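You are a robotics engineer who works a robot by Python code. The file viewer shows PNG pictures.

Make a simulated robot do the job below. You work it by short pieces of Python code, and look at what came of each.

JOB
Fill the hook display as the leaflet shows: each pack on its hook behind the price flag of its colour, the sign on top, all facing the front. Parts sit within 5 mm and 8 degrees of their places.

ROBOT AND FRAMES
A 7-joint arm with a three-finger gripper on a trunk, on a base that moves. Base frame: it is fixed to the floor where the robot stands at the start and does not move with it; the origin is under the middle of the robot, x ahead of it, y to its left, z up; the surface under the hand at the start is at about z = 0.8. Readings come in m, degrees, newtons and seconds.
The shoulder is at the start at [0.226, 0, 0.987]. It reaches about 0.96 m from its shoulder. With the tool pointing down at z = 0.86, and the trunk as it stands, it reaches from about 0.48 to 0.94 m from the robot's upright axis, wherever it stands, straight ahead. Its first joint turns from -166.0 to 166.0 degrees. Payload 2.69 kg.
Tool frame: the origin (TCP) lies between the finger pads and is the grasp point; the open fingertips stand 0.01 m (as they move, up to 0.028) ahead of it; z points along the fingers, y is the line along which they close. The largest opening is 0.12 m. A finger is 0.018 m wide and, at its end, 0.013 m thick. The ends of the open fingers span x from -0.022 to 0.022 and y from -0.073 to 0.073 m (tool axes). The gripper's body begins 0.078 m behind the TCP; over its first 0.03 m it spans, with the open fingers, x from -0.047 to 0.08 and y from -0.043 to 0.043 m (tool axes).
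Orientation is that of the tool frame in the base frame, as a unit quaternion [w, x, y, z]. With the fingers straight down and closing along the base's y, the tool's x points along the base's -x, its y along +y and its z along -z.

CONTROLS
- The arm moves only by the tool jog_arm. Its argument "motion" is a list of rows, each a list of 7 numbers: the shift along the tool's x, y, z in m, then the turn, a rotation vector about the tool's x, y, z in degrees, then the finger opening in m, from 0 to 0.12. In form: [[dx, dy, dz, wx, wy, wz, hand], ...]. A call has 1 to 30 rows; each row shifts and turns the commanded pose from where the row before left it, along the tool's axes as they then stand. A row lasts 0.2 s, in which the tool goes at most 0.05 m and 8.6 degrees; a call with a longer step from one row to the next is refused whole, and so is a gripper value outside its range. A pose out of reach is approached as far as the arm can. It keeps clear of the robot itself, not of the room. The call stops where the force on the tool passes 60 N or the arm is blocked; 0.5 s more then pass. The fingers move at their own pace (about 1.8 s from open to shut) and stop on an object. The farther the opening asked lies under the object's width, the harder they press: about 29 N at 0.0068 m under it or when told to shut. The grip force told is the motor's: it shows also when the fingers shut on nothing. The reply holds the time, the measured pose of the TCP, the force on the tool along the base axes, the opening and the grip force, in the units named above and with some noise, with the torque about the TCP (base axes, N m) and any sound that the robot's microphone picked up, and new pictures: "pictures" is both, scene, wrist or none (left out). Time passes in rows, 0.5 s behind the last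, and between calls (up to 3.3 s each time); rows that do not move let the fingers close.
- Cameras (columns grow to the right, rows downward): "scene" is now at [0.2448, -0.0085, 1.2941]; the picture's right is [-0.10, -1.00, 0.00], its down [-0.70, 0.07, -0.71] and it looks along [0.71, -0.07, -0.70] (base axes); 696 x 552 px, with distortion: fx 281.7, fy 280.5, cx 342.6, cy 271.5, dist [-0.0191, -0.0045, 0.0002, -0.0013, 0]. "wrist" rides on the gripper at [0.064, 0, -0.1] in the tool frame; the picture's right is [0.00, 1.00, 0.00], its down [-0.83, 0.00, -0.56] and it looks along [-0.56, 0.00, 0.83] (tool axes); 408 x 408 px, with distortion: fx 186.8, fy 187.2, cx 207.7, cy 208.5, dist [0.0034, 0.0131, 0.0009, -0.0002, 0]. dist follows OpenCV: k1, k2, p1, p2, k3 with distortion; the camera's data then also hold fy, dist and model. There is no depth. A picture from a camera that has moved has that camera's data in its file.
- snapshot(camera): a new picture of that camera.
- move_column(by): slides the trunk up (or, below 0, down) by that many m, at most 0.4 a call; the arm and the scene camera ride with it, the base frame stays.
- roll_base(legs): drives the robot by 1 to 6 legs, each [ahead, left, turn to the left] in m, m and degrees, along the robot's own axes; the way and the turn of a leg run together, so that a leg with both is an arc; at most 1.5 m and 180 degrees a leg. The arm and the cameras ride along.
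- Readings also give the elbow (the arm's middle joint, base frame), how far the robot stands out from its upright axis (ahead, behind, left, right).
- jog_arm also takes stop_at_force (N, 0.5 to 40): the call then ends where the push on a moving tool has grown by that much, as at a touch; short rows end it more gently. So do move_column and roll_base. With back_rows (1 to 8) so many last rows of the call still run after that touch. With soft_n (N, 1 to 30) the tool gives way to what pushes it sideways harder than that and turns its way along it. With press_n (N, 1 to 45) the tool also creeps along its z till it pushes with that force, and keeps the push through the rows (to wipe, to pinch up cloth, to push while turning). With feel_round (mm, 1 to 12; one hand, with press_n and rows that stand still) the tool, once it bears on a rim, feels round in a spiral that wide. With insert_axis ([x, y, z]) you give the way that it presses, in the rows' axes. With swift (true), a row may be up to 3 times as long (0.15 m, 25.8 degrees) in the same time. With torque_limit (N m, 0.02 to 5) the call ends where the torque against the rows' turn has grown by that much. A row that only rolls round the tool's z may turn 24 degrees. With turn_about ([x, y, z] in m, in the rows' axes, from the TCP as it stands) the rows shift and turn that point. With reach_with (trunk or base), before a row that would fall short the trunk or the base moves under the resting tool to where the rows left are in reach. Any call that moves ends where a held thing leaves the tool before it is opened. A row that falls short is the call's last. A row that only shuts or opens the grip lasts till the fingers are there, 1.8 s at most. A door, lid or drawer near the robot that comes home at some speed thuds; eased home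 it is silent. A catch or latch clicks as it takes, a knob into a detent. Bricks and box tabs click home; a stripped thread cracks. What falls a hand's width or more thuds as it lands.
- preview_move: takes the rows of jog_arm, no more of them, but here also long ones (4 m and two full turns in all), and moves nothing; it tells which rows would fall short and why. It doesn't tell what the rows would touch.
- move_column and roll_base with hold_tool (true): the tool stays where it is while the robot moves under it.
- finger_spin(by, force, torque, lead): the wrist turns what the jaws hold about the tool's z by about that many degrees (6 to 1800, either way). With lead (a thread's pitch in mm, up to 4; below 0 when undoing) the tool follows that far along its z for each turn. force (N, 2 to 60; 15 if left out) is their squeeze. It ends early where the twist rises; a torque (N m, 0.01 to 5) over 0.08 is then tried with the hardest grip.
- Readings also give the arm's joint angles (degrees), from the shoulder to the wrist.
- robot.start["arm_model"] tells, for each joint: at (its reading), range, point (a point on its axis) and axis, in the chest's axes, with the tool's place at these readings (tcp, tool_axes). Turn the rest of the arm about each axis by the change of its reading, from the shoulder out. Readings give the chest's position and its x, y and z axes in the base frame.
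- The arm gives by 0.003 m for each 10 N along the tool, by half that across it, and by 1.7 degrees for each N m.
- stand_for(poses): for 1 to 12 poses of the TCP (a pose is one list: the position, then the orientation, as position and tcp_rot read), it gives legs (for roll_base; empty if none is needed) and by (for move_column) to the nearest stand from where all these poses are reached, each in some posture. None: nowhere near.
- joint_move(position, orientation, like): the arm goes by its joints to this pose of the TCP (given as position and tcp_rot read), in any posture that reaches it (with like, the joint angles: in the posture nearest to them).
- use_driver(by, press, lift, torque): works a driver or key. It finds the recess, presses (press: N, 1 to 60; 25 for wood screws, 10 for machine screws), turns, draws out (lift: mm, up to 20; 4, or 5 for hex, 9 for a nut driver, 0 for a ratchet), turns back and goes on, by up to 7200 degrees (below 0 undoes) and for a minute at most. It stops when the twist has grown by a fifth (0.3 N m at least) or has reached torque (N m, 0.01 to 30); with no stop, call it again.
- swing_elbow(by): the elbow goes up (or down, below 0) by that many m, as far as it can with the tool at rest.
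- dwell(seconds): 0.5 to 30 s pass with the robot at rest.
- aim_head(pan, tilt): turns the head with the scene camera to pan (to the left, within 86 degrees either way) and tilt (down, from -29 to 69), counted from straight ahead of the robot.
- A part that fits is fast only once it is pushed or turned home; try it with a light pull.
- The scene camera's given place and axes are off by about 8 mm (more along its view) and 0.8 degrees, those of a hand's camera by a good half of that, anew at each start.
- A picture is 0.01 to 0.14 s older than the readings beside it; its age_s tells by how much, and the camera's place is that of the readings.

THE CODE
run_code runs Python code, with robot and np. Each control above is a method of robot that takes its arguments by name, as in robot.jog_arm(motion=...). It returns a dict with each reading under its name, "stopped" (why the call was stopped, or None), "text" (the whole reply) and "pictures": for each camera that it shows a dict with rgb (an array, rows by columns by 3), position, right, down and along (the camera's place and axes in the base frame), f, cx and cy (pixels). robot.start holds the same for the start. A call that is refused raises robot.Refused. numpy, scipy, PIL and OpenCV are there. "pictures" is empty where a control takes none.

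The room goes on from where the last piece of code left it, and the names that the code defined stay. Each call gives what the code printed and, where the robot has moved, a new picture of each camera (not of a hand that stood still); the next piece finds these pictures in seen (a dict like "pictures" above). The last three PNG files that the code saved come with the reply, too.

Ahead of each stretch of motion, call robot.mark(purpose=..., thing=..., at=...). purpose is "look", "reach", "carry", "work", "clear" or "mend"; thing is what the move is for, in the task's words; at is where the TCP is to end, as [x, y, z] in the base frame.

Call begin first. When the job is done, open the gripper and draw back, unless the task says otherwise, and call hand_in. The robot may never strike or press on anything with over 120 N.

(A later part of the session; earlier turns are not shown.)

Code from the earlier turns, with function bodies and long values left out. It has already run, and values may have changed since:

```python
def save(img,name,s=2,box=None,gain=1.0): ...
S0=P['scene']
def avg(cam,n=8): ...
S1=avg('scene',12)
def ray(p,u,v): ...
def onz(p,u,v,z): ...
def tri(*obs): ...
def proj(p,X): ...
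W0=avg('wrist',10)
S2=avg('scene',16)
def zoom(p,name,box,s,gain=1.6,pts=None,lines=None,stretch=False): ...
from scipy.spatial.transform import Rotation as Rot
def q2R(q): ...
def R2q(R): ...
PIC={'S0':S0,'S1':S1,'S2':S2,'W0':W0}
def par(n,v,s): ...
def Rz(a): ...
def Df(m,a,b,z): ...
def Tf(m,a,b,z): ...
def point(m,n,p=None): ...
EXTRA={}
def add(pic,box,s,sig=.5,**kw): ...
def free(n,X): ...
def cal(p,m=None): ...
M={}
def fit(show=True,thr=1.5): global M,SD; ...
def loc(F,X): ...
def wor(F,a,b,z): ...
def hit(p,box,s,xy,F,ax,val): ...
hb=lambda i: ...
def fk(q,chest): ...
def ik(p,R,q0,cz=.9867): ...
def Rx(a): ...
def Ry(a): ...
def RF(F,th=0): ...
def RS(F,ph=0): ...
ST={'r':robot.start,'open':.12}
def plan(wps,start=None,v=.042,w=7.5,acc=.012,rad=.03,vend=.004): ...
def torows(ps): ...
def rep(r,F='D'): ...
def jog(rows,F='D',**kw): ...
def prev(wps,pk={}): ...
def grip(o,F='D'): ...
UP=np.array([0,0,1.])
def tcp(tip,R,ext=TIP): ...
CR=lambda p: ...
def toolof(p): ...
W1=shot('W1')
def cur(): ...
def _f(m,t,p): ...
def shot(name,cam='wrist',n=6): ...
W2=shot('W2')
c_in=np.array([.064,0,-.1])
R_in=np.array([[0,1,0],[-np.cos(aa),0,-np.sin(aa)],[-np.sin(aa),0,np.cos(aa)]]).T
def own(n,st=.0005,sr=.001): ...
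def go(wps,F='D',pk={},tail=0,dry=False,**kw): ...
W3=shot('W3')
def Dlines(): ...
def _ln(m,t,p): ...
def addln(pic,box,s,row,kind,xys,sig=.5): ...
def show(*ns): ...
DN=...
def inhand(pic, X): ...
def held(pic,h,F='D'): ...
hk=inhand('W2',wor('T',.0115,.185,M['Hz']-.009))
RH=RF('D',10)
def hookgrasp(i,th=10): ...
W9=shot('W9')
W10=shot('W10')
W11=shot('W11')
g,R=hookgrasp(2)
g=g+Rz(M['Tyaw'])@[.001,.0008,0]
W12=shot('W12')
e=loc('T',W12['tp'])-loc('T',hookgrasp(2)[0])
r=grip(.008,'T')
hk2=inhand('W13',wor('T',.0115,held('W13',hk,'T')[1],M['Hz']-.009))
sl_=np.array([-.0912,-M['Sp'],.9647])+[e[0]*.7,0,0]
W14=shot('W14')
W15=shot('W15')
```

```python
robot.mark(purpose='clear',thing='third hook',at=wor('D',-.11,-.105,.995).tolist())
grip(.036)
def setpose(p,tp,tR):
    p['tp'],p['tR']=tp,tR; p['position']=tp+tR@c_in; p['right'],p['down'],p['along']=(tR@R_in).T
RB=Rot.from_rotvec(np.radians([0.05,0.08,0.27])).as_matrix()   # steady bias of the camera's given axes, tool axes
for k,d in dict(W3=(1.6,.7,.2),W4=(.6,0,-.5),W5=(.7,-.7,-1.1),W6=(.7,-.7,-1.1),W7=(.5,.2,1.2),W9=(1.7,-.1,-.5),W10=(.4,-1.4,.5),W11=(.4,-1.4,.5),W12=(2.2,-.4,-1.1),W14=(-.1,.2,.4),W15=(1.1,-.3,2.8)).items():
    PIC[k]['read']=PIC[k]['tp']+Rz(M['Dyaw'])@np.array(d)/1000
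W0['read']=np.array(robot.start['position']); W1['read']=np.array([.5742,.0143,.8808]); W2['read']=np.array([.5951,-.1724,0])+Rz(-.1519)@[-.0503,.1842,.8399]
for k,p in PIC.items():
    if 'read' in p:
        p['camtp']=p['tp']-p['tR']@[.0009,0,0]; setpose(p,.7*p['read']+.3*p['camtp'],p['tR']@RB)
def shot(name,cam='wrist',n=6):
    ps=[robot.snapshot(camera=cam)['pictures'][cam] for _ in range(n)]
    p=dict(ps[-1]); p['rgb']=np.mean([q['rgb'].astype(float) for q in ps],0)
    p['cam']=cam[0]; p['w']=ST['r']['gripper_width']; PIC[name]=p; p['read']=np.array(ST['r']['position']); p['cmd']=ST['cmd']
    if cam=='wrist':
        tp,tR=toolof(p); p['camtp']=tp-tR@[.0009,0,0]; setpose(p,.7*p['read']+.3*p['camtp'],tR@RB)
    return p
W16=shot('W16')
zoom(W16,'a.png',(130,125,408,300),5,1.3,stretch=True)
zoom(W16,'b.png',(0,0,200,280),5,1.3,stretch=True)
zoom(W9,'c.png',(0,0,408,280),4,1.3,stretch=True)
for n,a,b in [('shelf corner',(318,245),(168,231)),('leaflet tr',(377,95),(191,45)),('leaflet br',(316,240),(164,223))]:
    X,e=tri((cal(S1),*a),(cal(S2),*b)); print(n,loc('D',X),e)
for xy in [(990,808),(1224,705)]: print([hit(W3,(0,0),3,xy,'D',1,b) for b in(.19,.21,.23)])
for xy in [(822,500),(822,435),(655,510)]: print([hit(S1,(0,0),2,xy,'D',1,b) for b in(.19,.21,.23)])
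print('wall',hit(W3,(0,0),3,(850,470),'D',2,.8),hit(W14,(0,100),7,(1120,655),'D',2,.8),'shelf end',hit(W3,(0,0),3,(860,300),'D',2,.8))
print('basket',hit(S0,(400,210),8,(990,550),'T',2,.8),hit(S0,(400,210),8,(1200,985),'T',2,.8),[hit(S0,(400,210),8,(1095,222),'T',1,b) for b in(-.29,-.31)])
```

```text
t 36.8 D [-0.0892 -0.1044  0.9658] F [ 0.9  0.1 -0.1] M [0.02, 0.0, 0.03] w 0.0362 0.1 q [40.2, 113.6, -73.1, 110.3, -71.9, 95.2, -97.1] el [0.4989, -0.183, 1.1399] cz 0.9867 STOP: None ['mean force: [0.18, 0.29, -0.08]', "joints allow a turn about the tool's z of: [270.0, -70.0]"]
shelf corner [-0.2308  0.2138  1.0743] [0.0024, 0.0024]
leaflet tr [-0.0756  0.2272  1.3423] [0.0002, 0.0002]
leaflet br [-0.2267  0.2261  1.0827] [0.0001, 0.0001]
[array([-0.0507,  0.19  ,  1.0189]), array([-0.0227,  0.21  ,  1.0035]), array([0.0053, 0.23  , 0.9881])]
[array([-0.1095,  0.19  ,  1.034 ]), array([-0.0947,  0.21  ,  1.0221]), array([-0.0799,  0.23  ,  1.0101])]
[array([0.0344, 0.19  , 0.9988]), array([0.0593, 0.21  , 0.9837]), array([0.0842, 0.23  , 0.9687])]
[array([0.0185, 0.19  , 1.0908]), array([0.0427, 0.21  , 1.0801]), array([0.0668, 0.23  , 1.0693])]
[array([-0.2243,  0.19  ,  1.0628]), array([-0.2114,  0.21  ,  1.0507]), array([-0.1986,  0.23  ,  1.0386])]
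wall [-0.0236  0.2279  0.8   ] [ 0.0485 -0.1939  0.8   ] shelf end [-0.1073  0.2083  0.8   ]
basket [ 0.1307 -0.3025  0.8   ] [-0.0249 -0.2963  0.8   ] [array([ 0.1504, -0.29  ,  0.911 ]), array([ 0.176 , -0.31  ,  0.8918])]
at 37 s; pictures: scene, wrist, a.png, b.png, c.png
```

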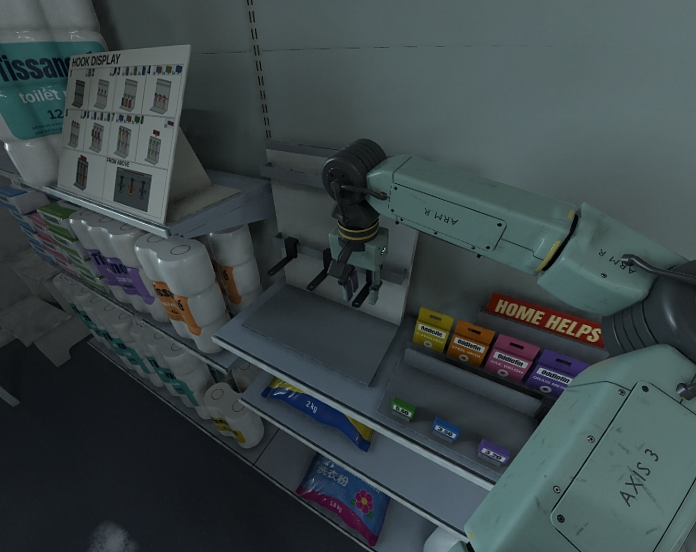

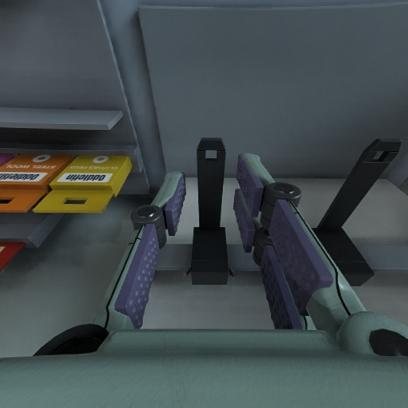

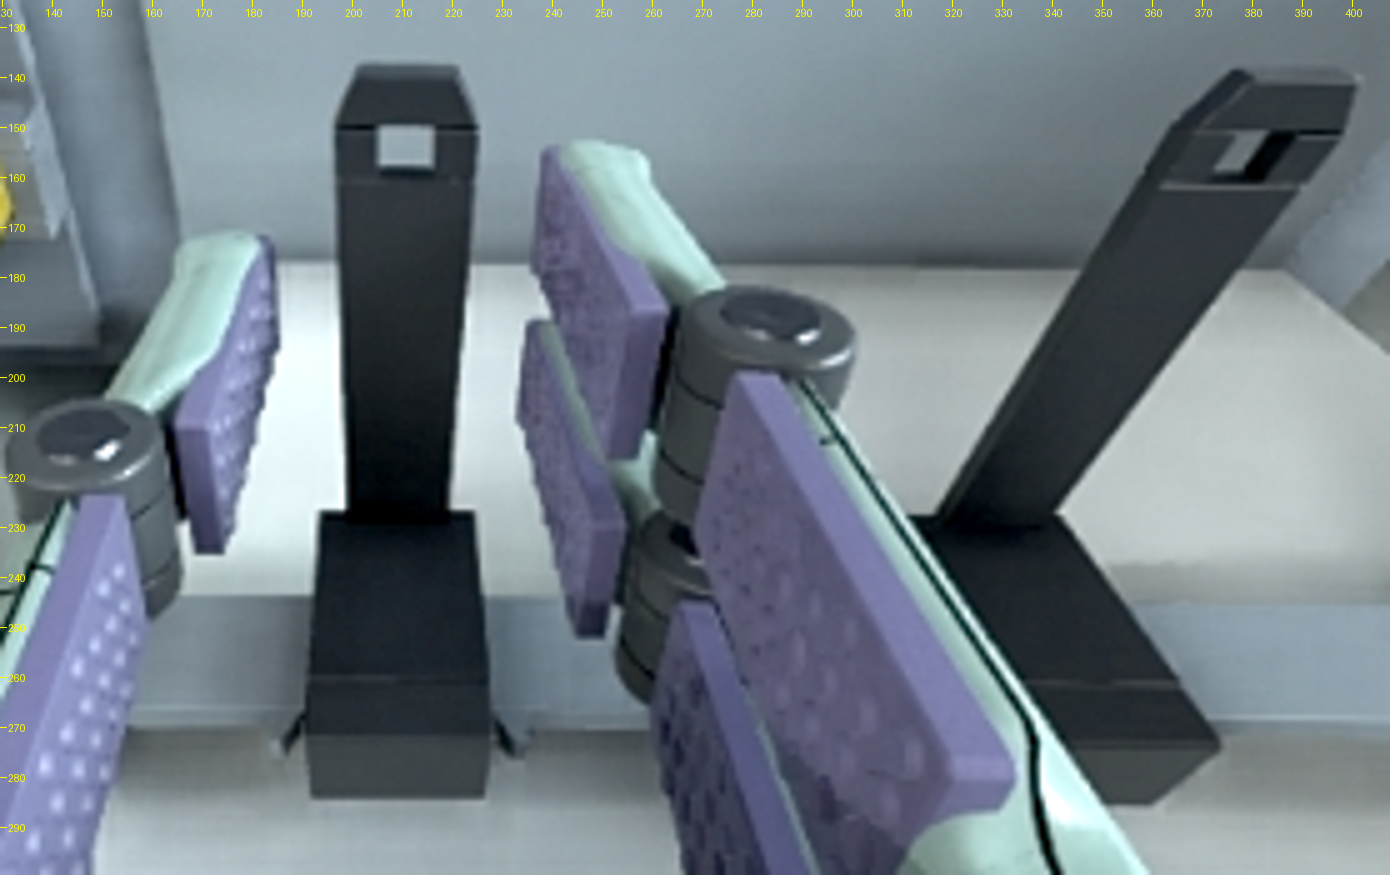

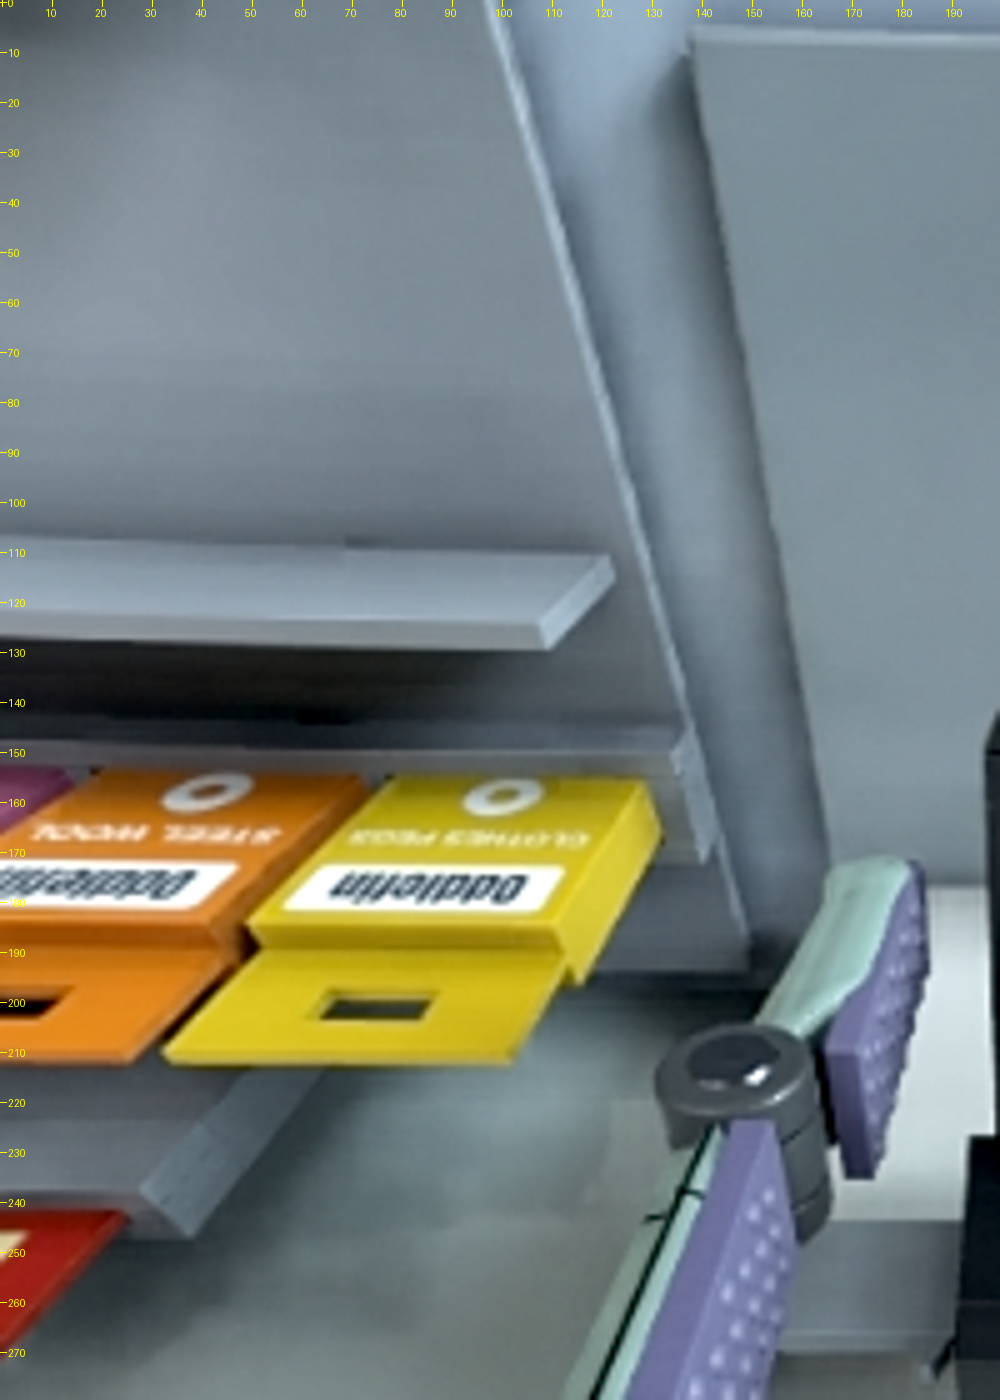

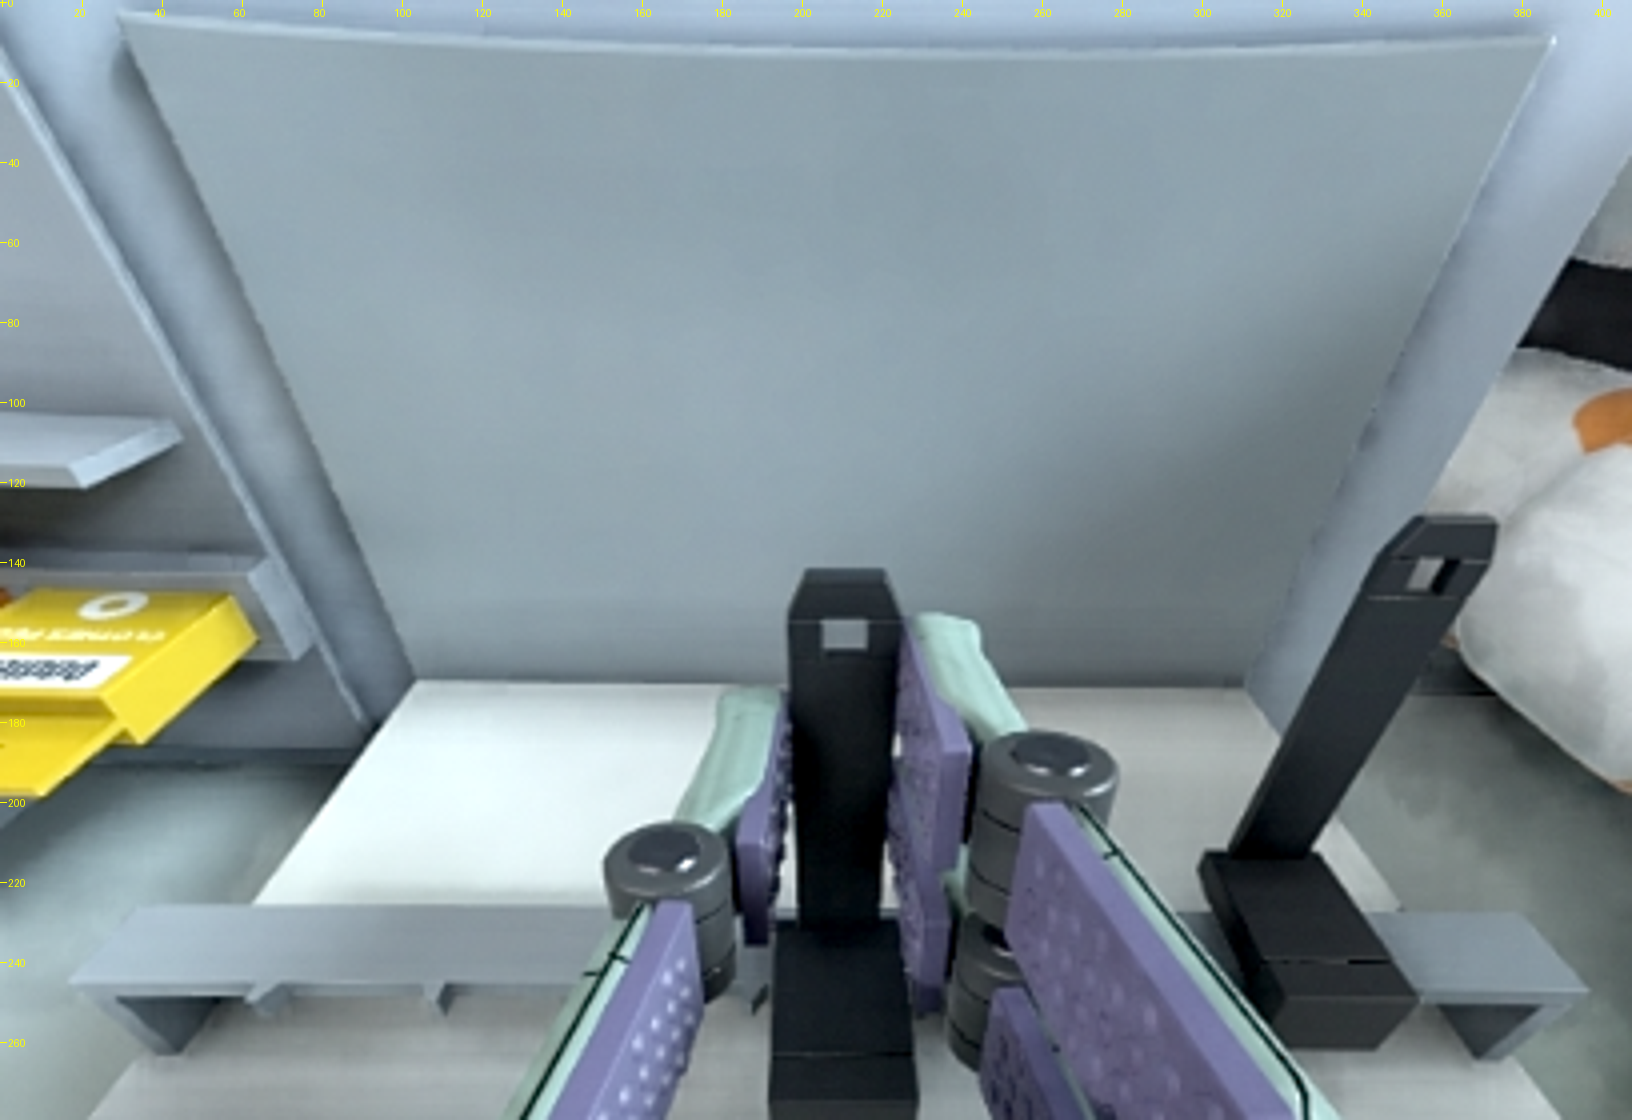

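```python
for n,v,s in [('Ka',-.009,.003),('Kz',.009,.003),('Kha',-.079,.003),('Khz',-.031,.003),('Bw',.009,.0003),('Pbz',.8825,.005),('Pbt',.022,.004),('Pt',.004,.002),('Pc',.0015,.002),('Pz2',.915,.005)]: par(n,v,s)
for j in range(6): par(f'K{j}b',0,.001); par(f'K{j}t',0,.0015)
def _k(m,t,p):
    j=int(t[1]); z=m[f'Rz{j//3}']; b=(1-j%3)*m['Sp']; sg={'l':1,'r':-1,'c':0}[t[2][1]]; k=t[2][0]
    if k in 'fb': return Df(m,m['Ra']+m['Ka']+(m['Hd'] if k=='b' else 0),b+m[f'K{j}b']+sg*m['Hw'],z+m['Kz'])
    return Df(m,m['Ra']+m['Kha']+{'h':0,'m':-.0035,'n':.0035,'t':-.0095}[k],b+m[f'K{j}t']+sg*(.006 if k=='t' else m['Bw']),z+m['Khz'])
EXTRA['K']=_k
def _pb(m,t,p):
    i=int(t[1]); b=(2.5-i)*m['pitch']+m[f'pb{i}']+{'l':1,'r':-1}[t[2][1]]*m['Pw']; a=m['Pa']+m[f'pa{i}']-m['Pd']
    if t[0]=='body': return Tf(m,a+(m['Pbt'] if t[2][0]=='b' else 0),b,m['Pbz'])
    return Tf(m,a+m['Pbt']/2+(.5 if t[2][0]=='b' else -.5)*m['Pt'],b,m['Pz2'])
EXTRA['body']=EXTRA['hdr']=_pb
for k in('W0','W1','W2','W3','W6','W7','W9','W11','W14','W16'): own(k,.0007,.0012)
add('W6',(130,130),6,K_0_ml=(577,136),K_0_mr=(404,135),K_0_nl=(575,202),K_0_nr=(406,200),K_0_fl=(591,858),K_0_fr=(371,857),K_0_bl=(586,935),K_0_br=(377,934))
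addln('W6',(130,130),6,0,'b',[(250,691),(640,693)]); addln('W6',(130,130),6,0,'t',[(250,832),(700,834)]); addln('W6',(130,130),6,0,'j',[(40,288),(610,292)])
add('W7',(130,100),6,flag_1_fl=(810,92),flag_1_fr=(240,88),flag_1_bl=(783,246),flag_1_br=(260,240),hole_1=(504,357),head_1_fl=(602,1043),head_1_fr=(378,1041),head_1_bl=(594,1119),head_1_br=(384,1117),head_1_dl=(582,780),head_1_dr=(396,778))
add('W11',(130,130),5,K_1_ml=(481,122),K_1_mr=(337,121),K_1_nl=(479,175),K_1_nr=(338,174),K_1_fl=(494,721),K_1_fr=(309,719),K_1_bl=(488,784),K_1_br=(314,782),K_0_ml=(1345,128),K_0_nl=(1310,178),K_0_fl=(1222,725),K_0_bl=(1160,788),board_l=(940,249),rail_0_bl=(1351,591))
addln('W11',(130,130),5,0,'b',[(200,578)]); addln('W11',(130,130),5,0,'t',[(200,697),(1330,707)]); addln('W11',(130,130),5,0,'j',[(40,243)])
add('W16',(130,125),5,K_2_ml=(480,127),K_2_mr=(335,126),K_2_nl=(478,182),K_2_nr=(336,181),K_2_fl=(490,735),K_2_fr=(306,734),K_2_bl=(485,798),K_2_br=(310,798),K_1_ml=(1343,133),K_1_nl=(1305,186),K_1_fl=(1222,743),K_1_bl=(1155,804),board_l=(1286,270))
addln('W16',(130,125),5,0,'b',[(200,595),(1350,604)]); addln('W16',(130,125),5,0,'t',[(200,708),(1330,717)])
add('W16',(0,0),5,base_r=(691,41),ring_0=(503,797),ring_1=(207,792),body_0_fl=(554,929),body_0_bl=(582,985),body_0_fr=(245,926),body_1_fl=(210,926),hdr_0_fl=(507,1050),hdr_0_bl=(513,1066),hdr_0_fr=(160,1050),hdr_0_br=(169,1065),hdr_1_bl=(132,1065),slot_0=(378,1006),sign_bl=(127,1211))
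add('W14',(0,100),7,ring_0=(752,378),ring_1=(367,372),body_0_fl=(826,541),body_0_bl=(861,619),body_0_fr=(430,535),hdr_0_fl=(776,696),hdr_0_bl=(783,712),hdr_0_fr=(330,695),hdr_0_br=(338,712),slot_0=(602,640),slot_1=(128,636),sign_tl=(62,1157),sign_bl=(263,912))
add('W14',(60,130),5,board_r=(545,210),K_1_bl=(1421,668),K_1_fl=(1473,612))
add('W9',(0,0),4,base_r=(120,25),base_l=(1555,42),board_r=(416,680),board_l=(1245,688),rail_0_br=(137,906),rail_0_tr=(68,982),rail_0_bl=(1522,913),rail_0_tl=(1590,990),brk_0_tl=(1503,1058),brk_0_tr=(157,1054),K_0_fl=(1420,994),K_0_fr=(1284,994),K_0_bl=(1377,1049),K_0_ml=(1487,558),K_0_nl=(1464,597),body_0_fl=(100,697),body_0_bl=(139,744),hdr_0_bl=(42,795),ring_0=(112,605))
fit(True,1.8)
print([(k,(np.array([M[f'{k}t{i}'] for i in range(3)])*1000).round(1),((PIC[k]['camtp']-PIC[k]['read'])*1000).round(1)) for k in PIC if 'own' in PIC[k]])
```

```text
rms 0.47350085838126904
   S2 flag_5_br [ 0.1 -1.9]
   W0 fin_B_tm [ 0.4 -1.9]
   W0 fin_B_bp [-1.2  1.4]
   W0 fin_B_bm [-0.2  2.2]
   W0 fin_S_bm [1.7 1.8]
   W1 fn_S_tp [-2. -0.]
   W1 fn_B_bp [-1.7  1.1]
   W1 fn_B_bm [-1.6  1.3]
   W11 K_0_fl [1.8 1. ]
st0=0.0004±0.0005; sr0=-0.0089±0.0009; wt0=-0.0026±0.0004; wr0=0.0013±0.0014; st1=-0.0076±0.0008; sr1=-0.0017±0.0009; wt1=0.0004±0.0007; wr1=0.0063±0.0012; st2=0.0053±0.0006; sr2=0.0027±0.0006; wt2=0.0054±0.0009; wr2=-0.0057±0.0009; Dx=0.7624±0.0006; Dy=0.2360±0.0004; Dyaw=-0.1536±0.0012; Dw=0.1695±0.0003; Dz0=0.8054±0.0011; Dfront=-0.1767±0.0003; Rw=0.1650±0.0003; Ra=-0.0301±0.0003; Rz0=0.9734±0.0010; Rz1=1.1434±0.0010; Rh=0.0217±0.0002; Cz=1.1704±0.0010; Tx=0.5949±0.0005; Ty=-0.1734±0.0003; Tyaw=-0.1538±0.0010; pitch=0.0740±0.0001; Hw=0.0137±0.0001; Hd=0.0190±0.0002; Hz=0.8571±0.0011; Hzb=0.8154±0.0011; Bz=0.8169±0.0012; Ha=-0.0699±0.0002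; Fa=-0.0978±0.0002; Fw=0.0197±0.0001; Fd=0.0054±0.0001; Fz=0.8399±0.0011; Pa=0.0684±0.0005; Pw=0.0332±0.0001; Pz=0.9167±0.0011; Psz=0.9012±0.0011; Prz=0.8296±0.0011; Pd=0.0088±0.0003; Sa=0.1297±0.0008; Sb=-0.0005±0.0005; Sw=0.1002±0.0003; Sz=0.9572±0.0012; Szb=0.9081±0.0012; ftip=0.0085±0.0010; fbase=-0.0390±0.0010; fw=0.0084±0.0002; hb0=-0.0002±0.0003; pb0=-0.0001±0.0003; pa0=0.0001±0.0004; fb0=-0.0001±0.0003; hb1=0.0000±0.0002; pb1=0.0001±0.0003; pa1=0.0002±0.0004; fb1=0.0002±0.0002; hb2=0.0002±0.0003; pb2=0.0000±0.0003; pa2=-0.0001±0.0004; fb2=0.0000±0.0003; hb3=-0.0002±0.0003; pb3=0.0004±0.0003; pa3=-0.0000±0.0004; fb3=-0.0003±0.0003; hb4=0.0002±0.0005; pb4=0.0004±0.0004; pa4=-0.0002±0.0004; fb4=-0.0002±0.0003; hb5=-0.0000±0.0004; pb5=0.0004±0.0004; pa5=-0.0000±0.0005; fb5=-0.0003±0.0004; free_trayx=0.5160±0.0005; free_trayy=0.0685±0.0004; free_trayz=0.8037±0.0016; ft40=0.0288±0.0012; fyo=0.0013±0.0003; Sp=0.1048±0.0005; Rr=0.0175±0.0003; Rt=0.0051±0.0006; Ka=-0.0096±0.0006; Kz=0.0093±0.0003; Kha=-0.0787±0.0004; Khz=-0.0317±0.0004; Bw=0.0089±0.0001; Pbz=0.8842±0.0011; Pbt=0.0174±0.0004; Pt=0.0036±0.0004; Pc=0.0015±0.0020; Pz2=0.9162±0.0011; K0b=-0.0002±0.0006; K0t=-0.0004±0.0006; K1b=-0.0009±0.0004; K1t=-0.0010±0.0004; K2b=-0.0007±0.0005; K2t=-0.0004±0.0005; K3b=-0.0000±0.0010; K3t=0.0000±0.0015; K4b=0.0000±0.0010; K4t=-0.0000±0.0015; K5b=0.0000±0.0010; K5t=0.0000±0.0015
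[('W0', array([0.9, 0.1, 0.7]), array([ 0.3, -0.7,  0.2])), ('W1', array([ 0.5,  0.1, -0.6]), array([-0.1,  0.3, -0.7])), ('W2', array([-0.6, -0.5, -0.8]), array([0.9, 0.8, 0. ])), ('W3', array([-0.1,  0.2, -0.3]), array([-0.8, -0.6, -0. ])), ('W6', array([ 0.5, -0. , -0.1]), array([0.3, 0.7, 1.3])), ('W7', array([-0.4, -0.2,  0.2]), array([ 0.4, -0.3, -1. ])), ('W9', array([-0.6,  0.4,  1.7]), array([-0.8,  0.2,  0.7])), ('W11', array([-0.4,  0.4, -0.6]), array([ 0.7,  1.3, -0.3])), ('W14', array([ 0.3, -0.3, -0.1]), array([ 0.9, -0.3, -0.2])), ('W16', array([ 0.3, -0.3,  0.2]), array([-0.2,  0.2, -2.7]))]
at 37 s; pictures: none, as the robot has not moved
```

```python
c2=cal(S2); cen=np.array([.5741,-.0248,1.2345]); ax=np.array([-.8502,.5265,0]); e1=np.array([.5265,.8502,0])
th=np.linspace(0,2*np.pi,40)
L=[[cen+ax*h+r*(np.cos(t)*e1+np.sin(t)*UP) for t in th] for h,r in((.038,.035),(-.038,.035))]
L+=[[cen+UP*h+r*(np.cos(t)*e1+np.sin(t)*ax) for t in th] for h,r in((-.095,.036),)]
L+=[[cen+ax*.05,cen+ax*.06]]
tp=np.array([.5741,-.0248,.999])
for z in(.078,.123): L.append([tp+[x,y,z] for x,y in((-.04,.043),(-.04,-.043),(.04,-.043),(.04,.043),(-.04,.043))])
zoom(c2,'a.png',(400,110,600,360),5,1.6,stretch=True,lines=L)
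RP=RS('T'); pb=lambda i:(2.5-i)*M['pitch']+M[f'pb{i}']
g=wor('T',M['Pa'],pb(4)-.006,.936)
wps=[dict(p=wor('D',-.11,-.105,1.0),v=.02,rad=.015),dict(p=wor('D',-.125,-.33,1.02),R=Rz(-np.radians(50))@RF('T',3),rad=.08,o=.025),dict(p=g+UP*.065,R=RP,rad=.03),dict(p=g+UP*.025,v=.02)]
go(wps,'T',dry=True)
```

```text
19 every row is in reach
at 37 s; pictures: scene, wrist, a.png
```

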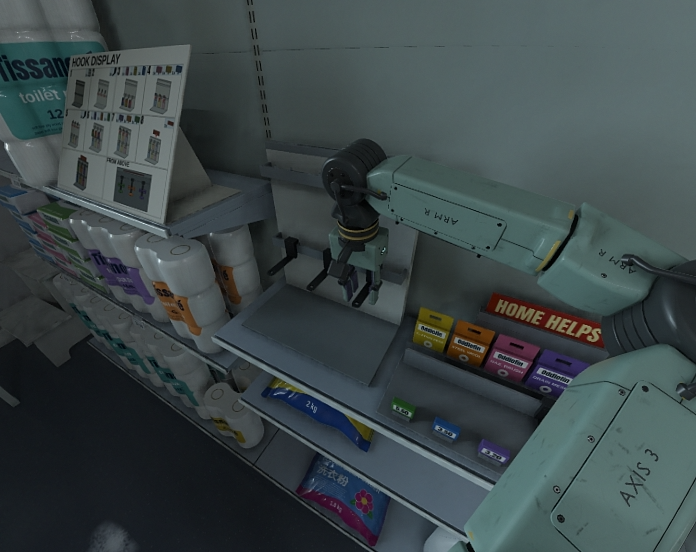

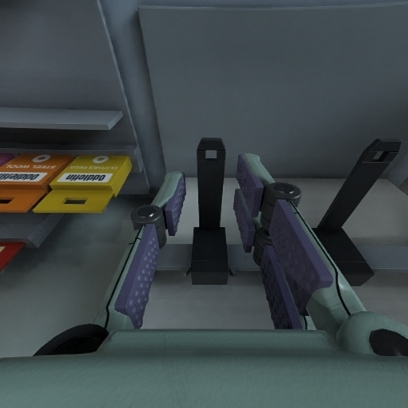

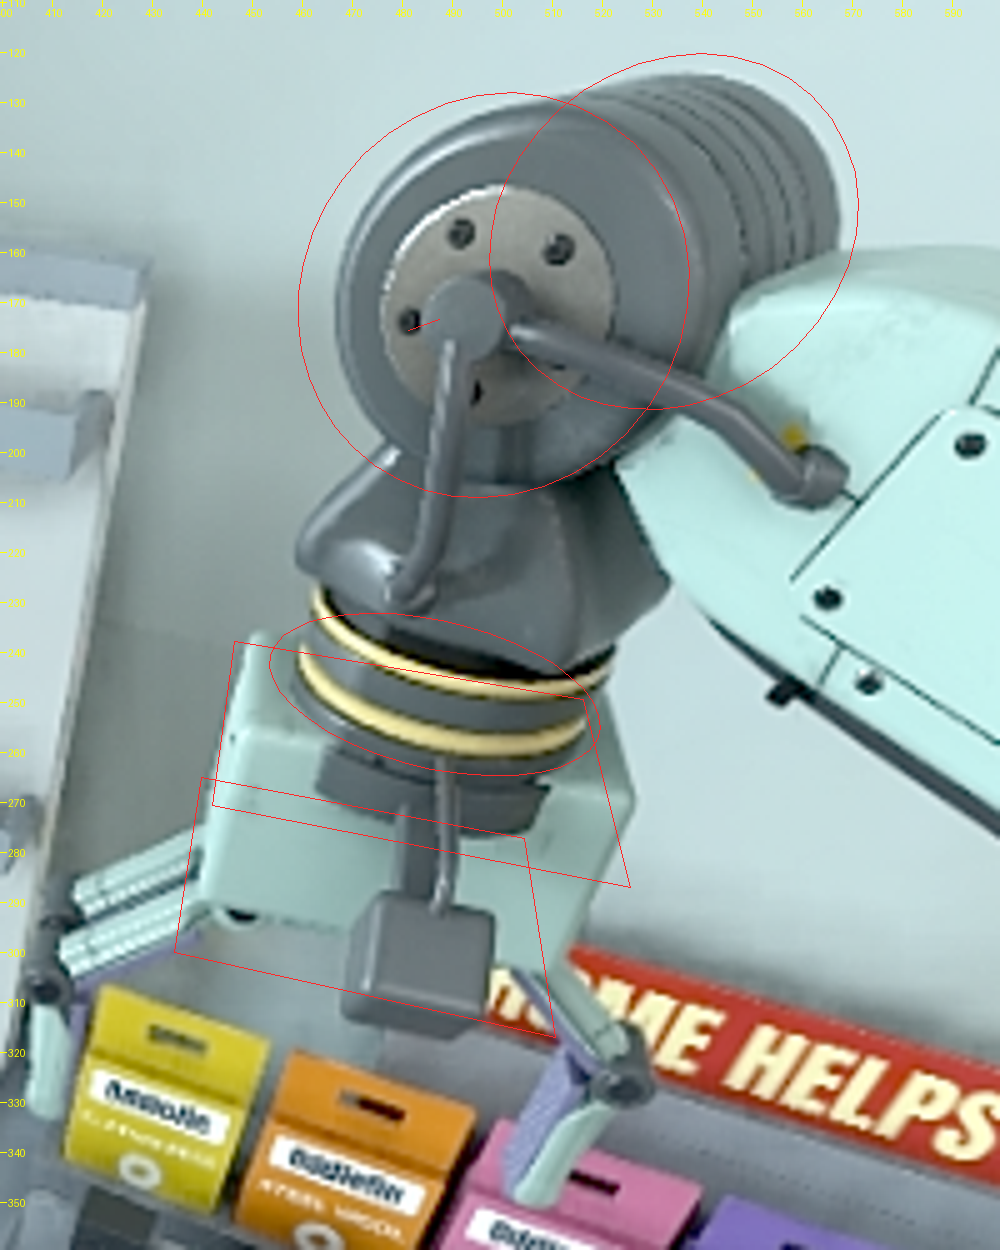

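```python
wps[-1]=dict(p=g,v=.02)
robot.mark(purpose='reach',thing='blue pack',at=g.tolist())
go(wps,'T')
W17=shot('W17'); S5=shot('S5','scene')
PT=lambda ii:[point(M,f'{k}_{i}_{c}') for i in ii for k in('hdr','body') for c in('fl','fr','bl','br')]
zoom(cal(W17),'a.png',(0,0,408,340),4,1.5,pts=PT([2,3,4,5])+[point(M,n) for n in('sign_tr','sign_br','head_3_fl','head_3_fr','head_3_bl','head_3_br','head_4_fl','head_4_fr','head_4_bl','head_4_br','head_5_fl','head_5_fr','hole_4','hole_5')])
zoom(cal(S5),'b.png',(520,280,696,440),6,1.6)
```

```text
t 41.2 T [ 0.0681 -0.1175  0.9378] F [-0.2  0.3  0.6] M [-0.02, 0.03, -0.02] w 0.0258 0.1 q [84.0, 103.7, -75.5, 93.0, -75.2, 103.2, -68.5] el [0.2977, -0.3409, 1.0822] cz 0.9869 STOP: None ["joints allow a turn about the tool's z of: [100.0, -100.0]"]
  rows 20 cam err mm [-0.8  0.3  2.1] deg [-0.07 -0.06  0.24] read err [-0.3 -0.9  1.8]
at 41 s; pictures: scene, wrist, a.png, b.png
```

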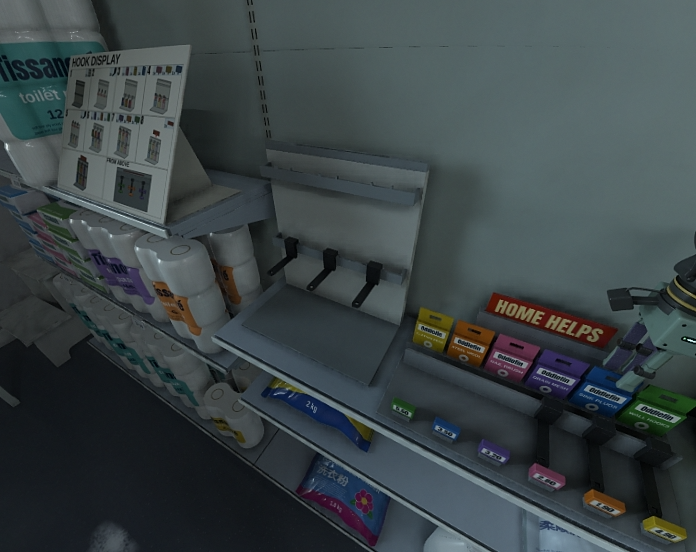

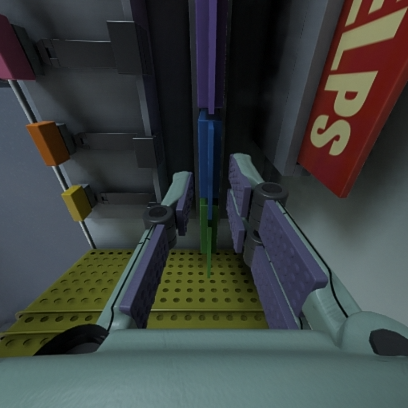

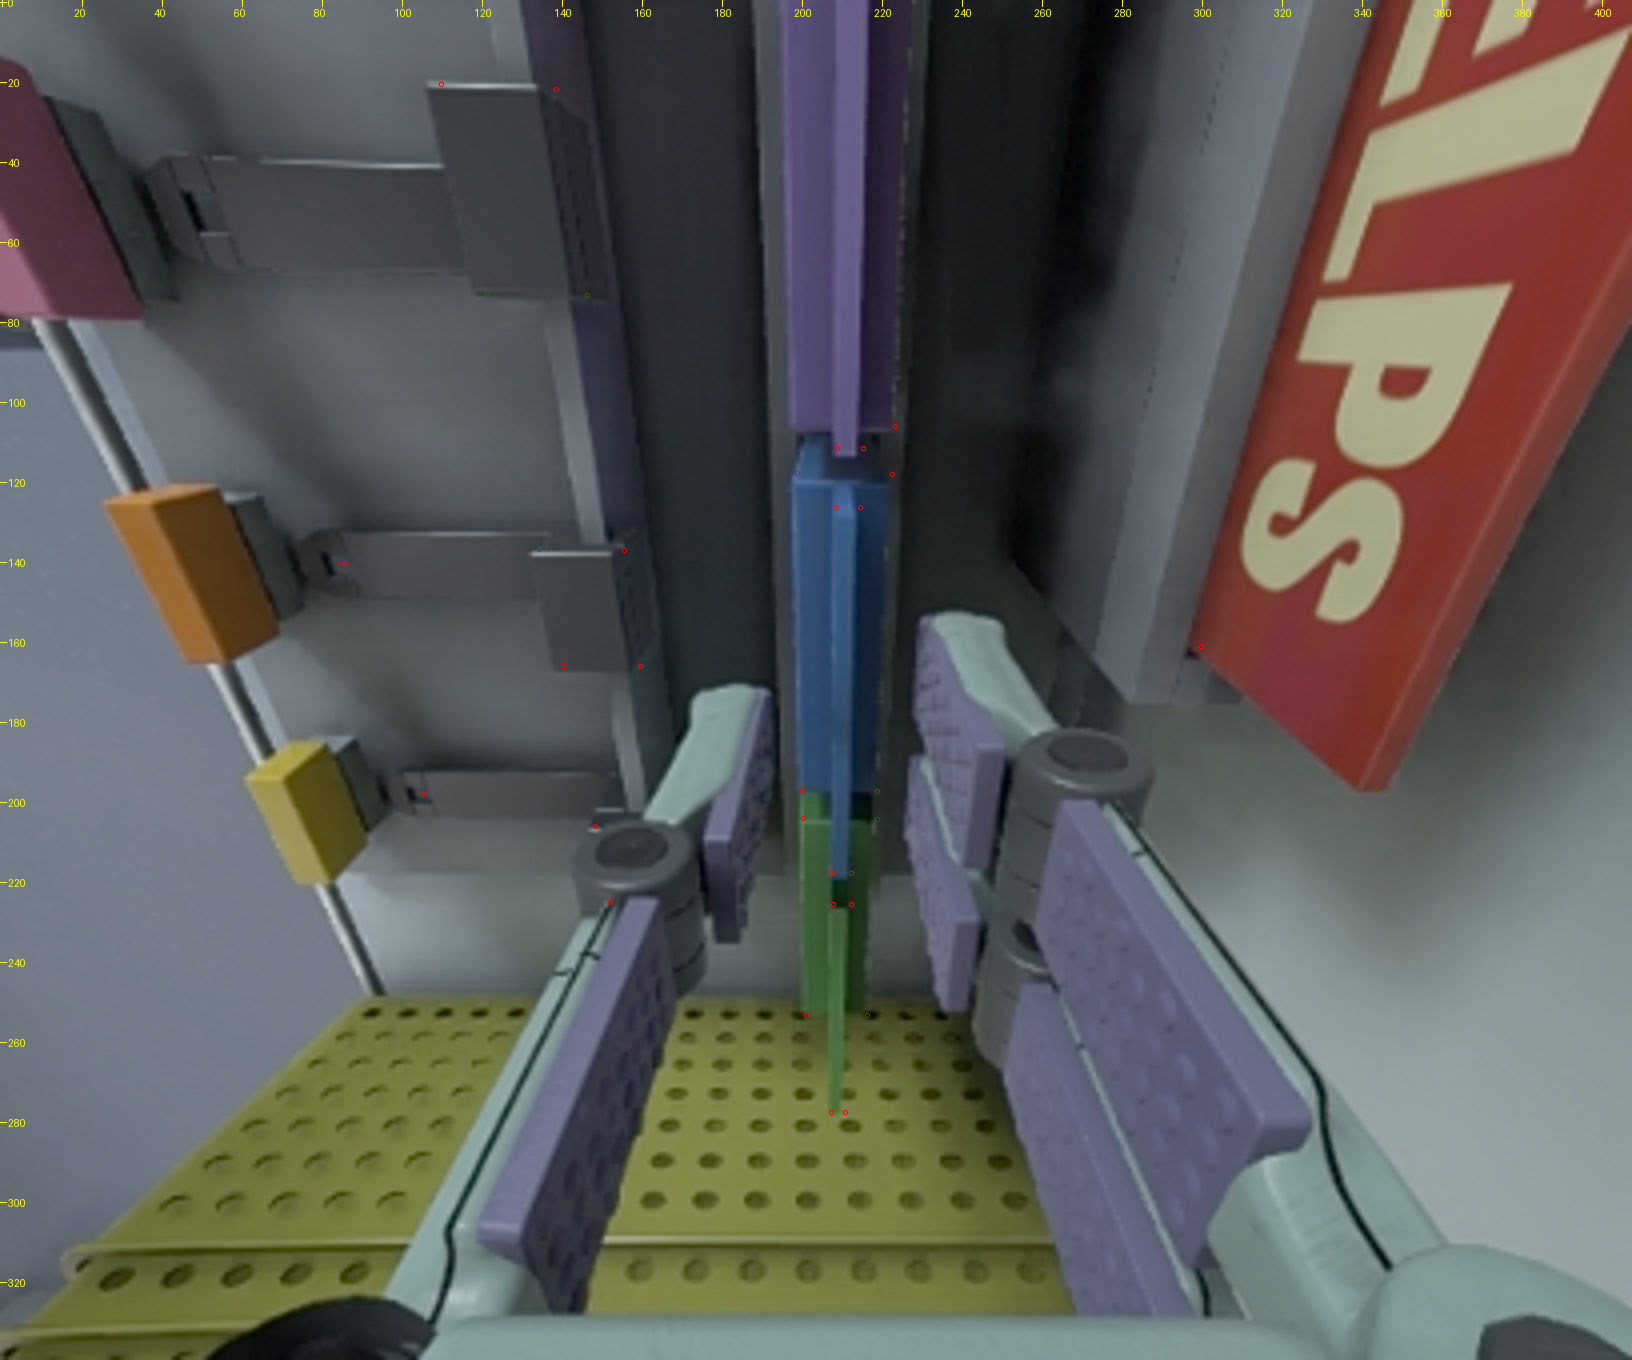

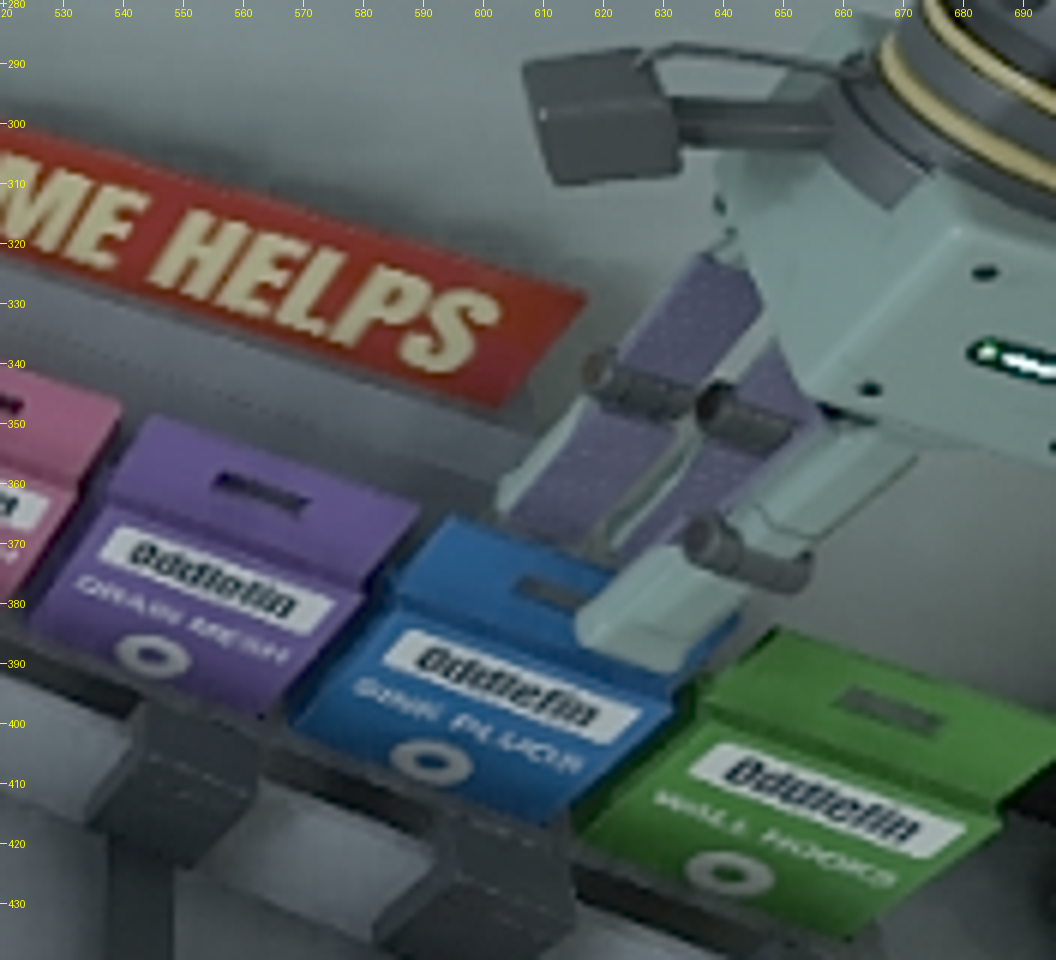

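```python
def nudge_grip(d,o,F='T'):
    p,R=ST['cmd']; dw=Rz(M[F+'yaw'])@np.array(d,float)
    r=jog([[*map(float,R.T@dw),0,0,0,max(o,ST['open']-.006)],[0]*6+[o]],F); ST['cmd']=(p+dw,R); return r
nudge_grip([0,0,-.001],0.)
W18=shot('W18'); S6=shot('S6','scene')
own('W17',.0007,.0012); own('W18',.0007,.0012)
add('W17',(0,0),4,head_3_fl=(427,86),head_3_bl=(537,88),head_3_fr=(473,293),head_4_fl=(531,553),head_4_bl=(612,553),head_4_fr=(553,670),hdr_3_fr=(833,456),hdr_3_br=(857,456),body_3_fr=(791,431),body_3_br=(892,431),body_4_fl=(792,481),body_4_bl=(889,481),hdr_4_fr=(832,879),hdr_4_br=(848,879),hdr_5_fl=(831,908),hdr_5_bl=(847,908),hdr_5_fr=(829,1111),sign_br=(1190,648),sign_tr=(1360,791),flag_4_fl=(105,503),flag_4_bl=(152,503),flag_4_fr=(188,661),flag_4_br=(229,662),flag_5_fl=(245,779),flag_5_fr=(297,882),flag_5_br=(331,883),hole_3=(200,212),hole_4=(335,565),hole_5=(417,794))
fit(False,2.2); show(*DN,'Sa','Sz','Kha','Khz','wr0','wr1','wr2')
zoom(cal(W18),'a.png',(110,60,310,300),6,1.5,pts=PT([3,4,5]),stretch=True)
zoom(cal(S6),'b.png',(560,320,680,430),9,1.6,pts=PT([4])+[W18['tp']+W18['tR']@[x,-.002,.0288] for x in(-.009,.009)],stretch=True)
```

```text
t 42.6 T [ 0.0681 -0.1174  0.9374] F [ 1.1 -0.5  0.7] M [-0.02, -0.02, 0.03] w 0.0032 26.2 q [84.0, 103.7, -75.5, 93.1, -75.2, 103.1, -68.6] el [0.2955, -0.342, 1.0792] cz 0.9869 STOP: None ["joints allow a turn about the tool's z of: [100.0, -100.0]"]
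rms 0.4711460103684927
   W0 fin_B_bm [-0.4  2.3]
   W0 fin_S_bm [1.8 2.1]
{'Dx': 0.7626, 'Dy': 0.2361, 'Dyaw': -0.154, 'Ra': -0.0301, 'Rt': 0.0051, 'Rz0': 0.9732, 'Rz1': 1.1432, 'Sp': 0.1048, 'Rr': 0.0175, 'Tx': 0.5943, 'Ty': -0.1732, 'Tyaw': -0.1545, 'Hz': 0.8574, 'Bz': 0.8173, 'Pa': 0.0693, 'Pz': 0.9162, 'Psz': 0.9009, 'Fz': 0.84, 'ft40': 0.0291, 'wt0': -0.0024, 'wt1': 0.0002, 'wt2': 0.0055, 'Sa': 0.1301, 'Sz': 0.9569, 'Kha': -0.0788, 'Khz': -0.0316, 'wr0': 0.001, 'wr1': 0.0063, 'wr2': -0.0052}
at 43 s; pictures: scene, wrist, a.png, b.png
```

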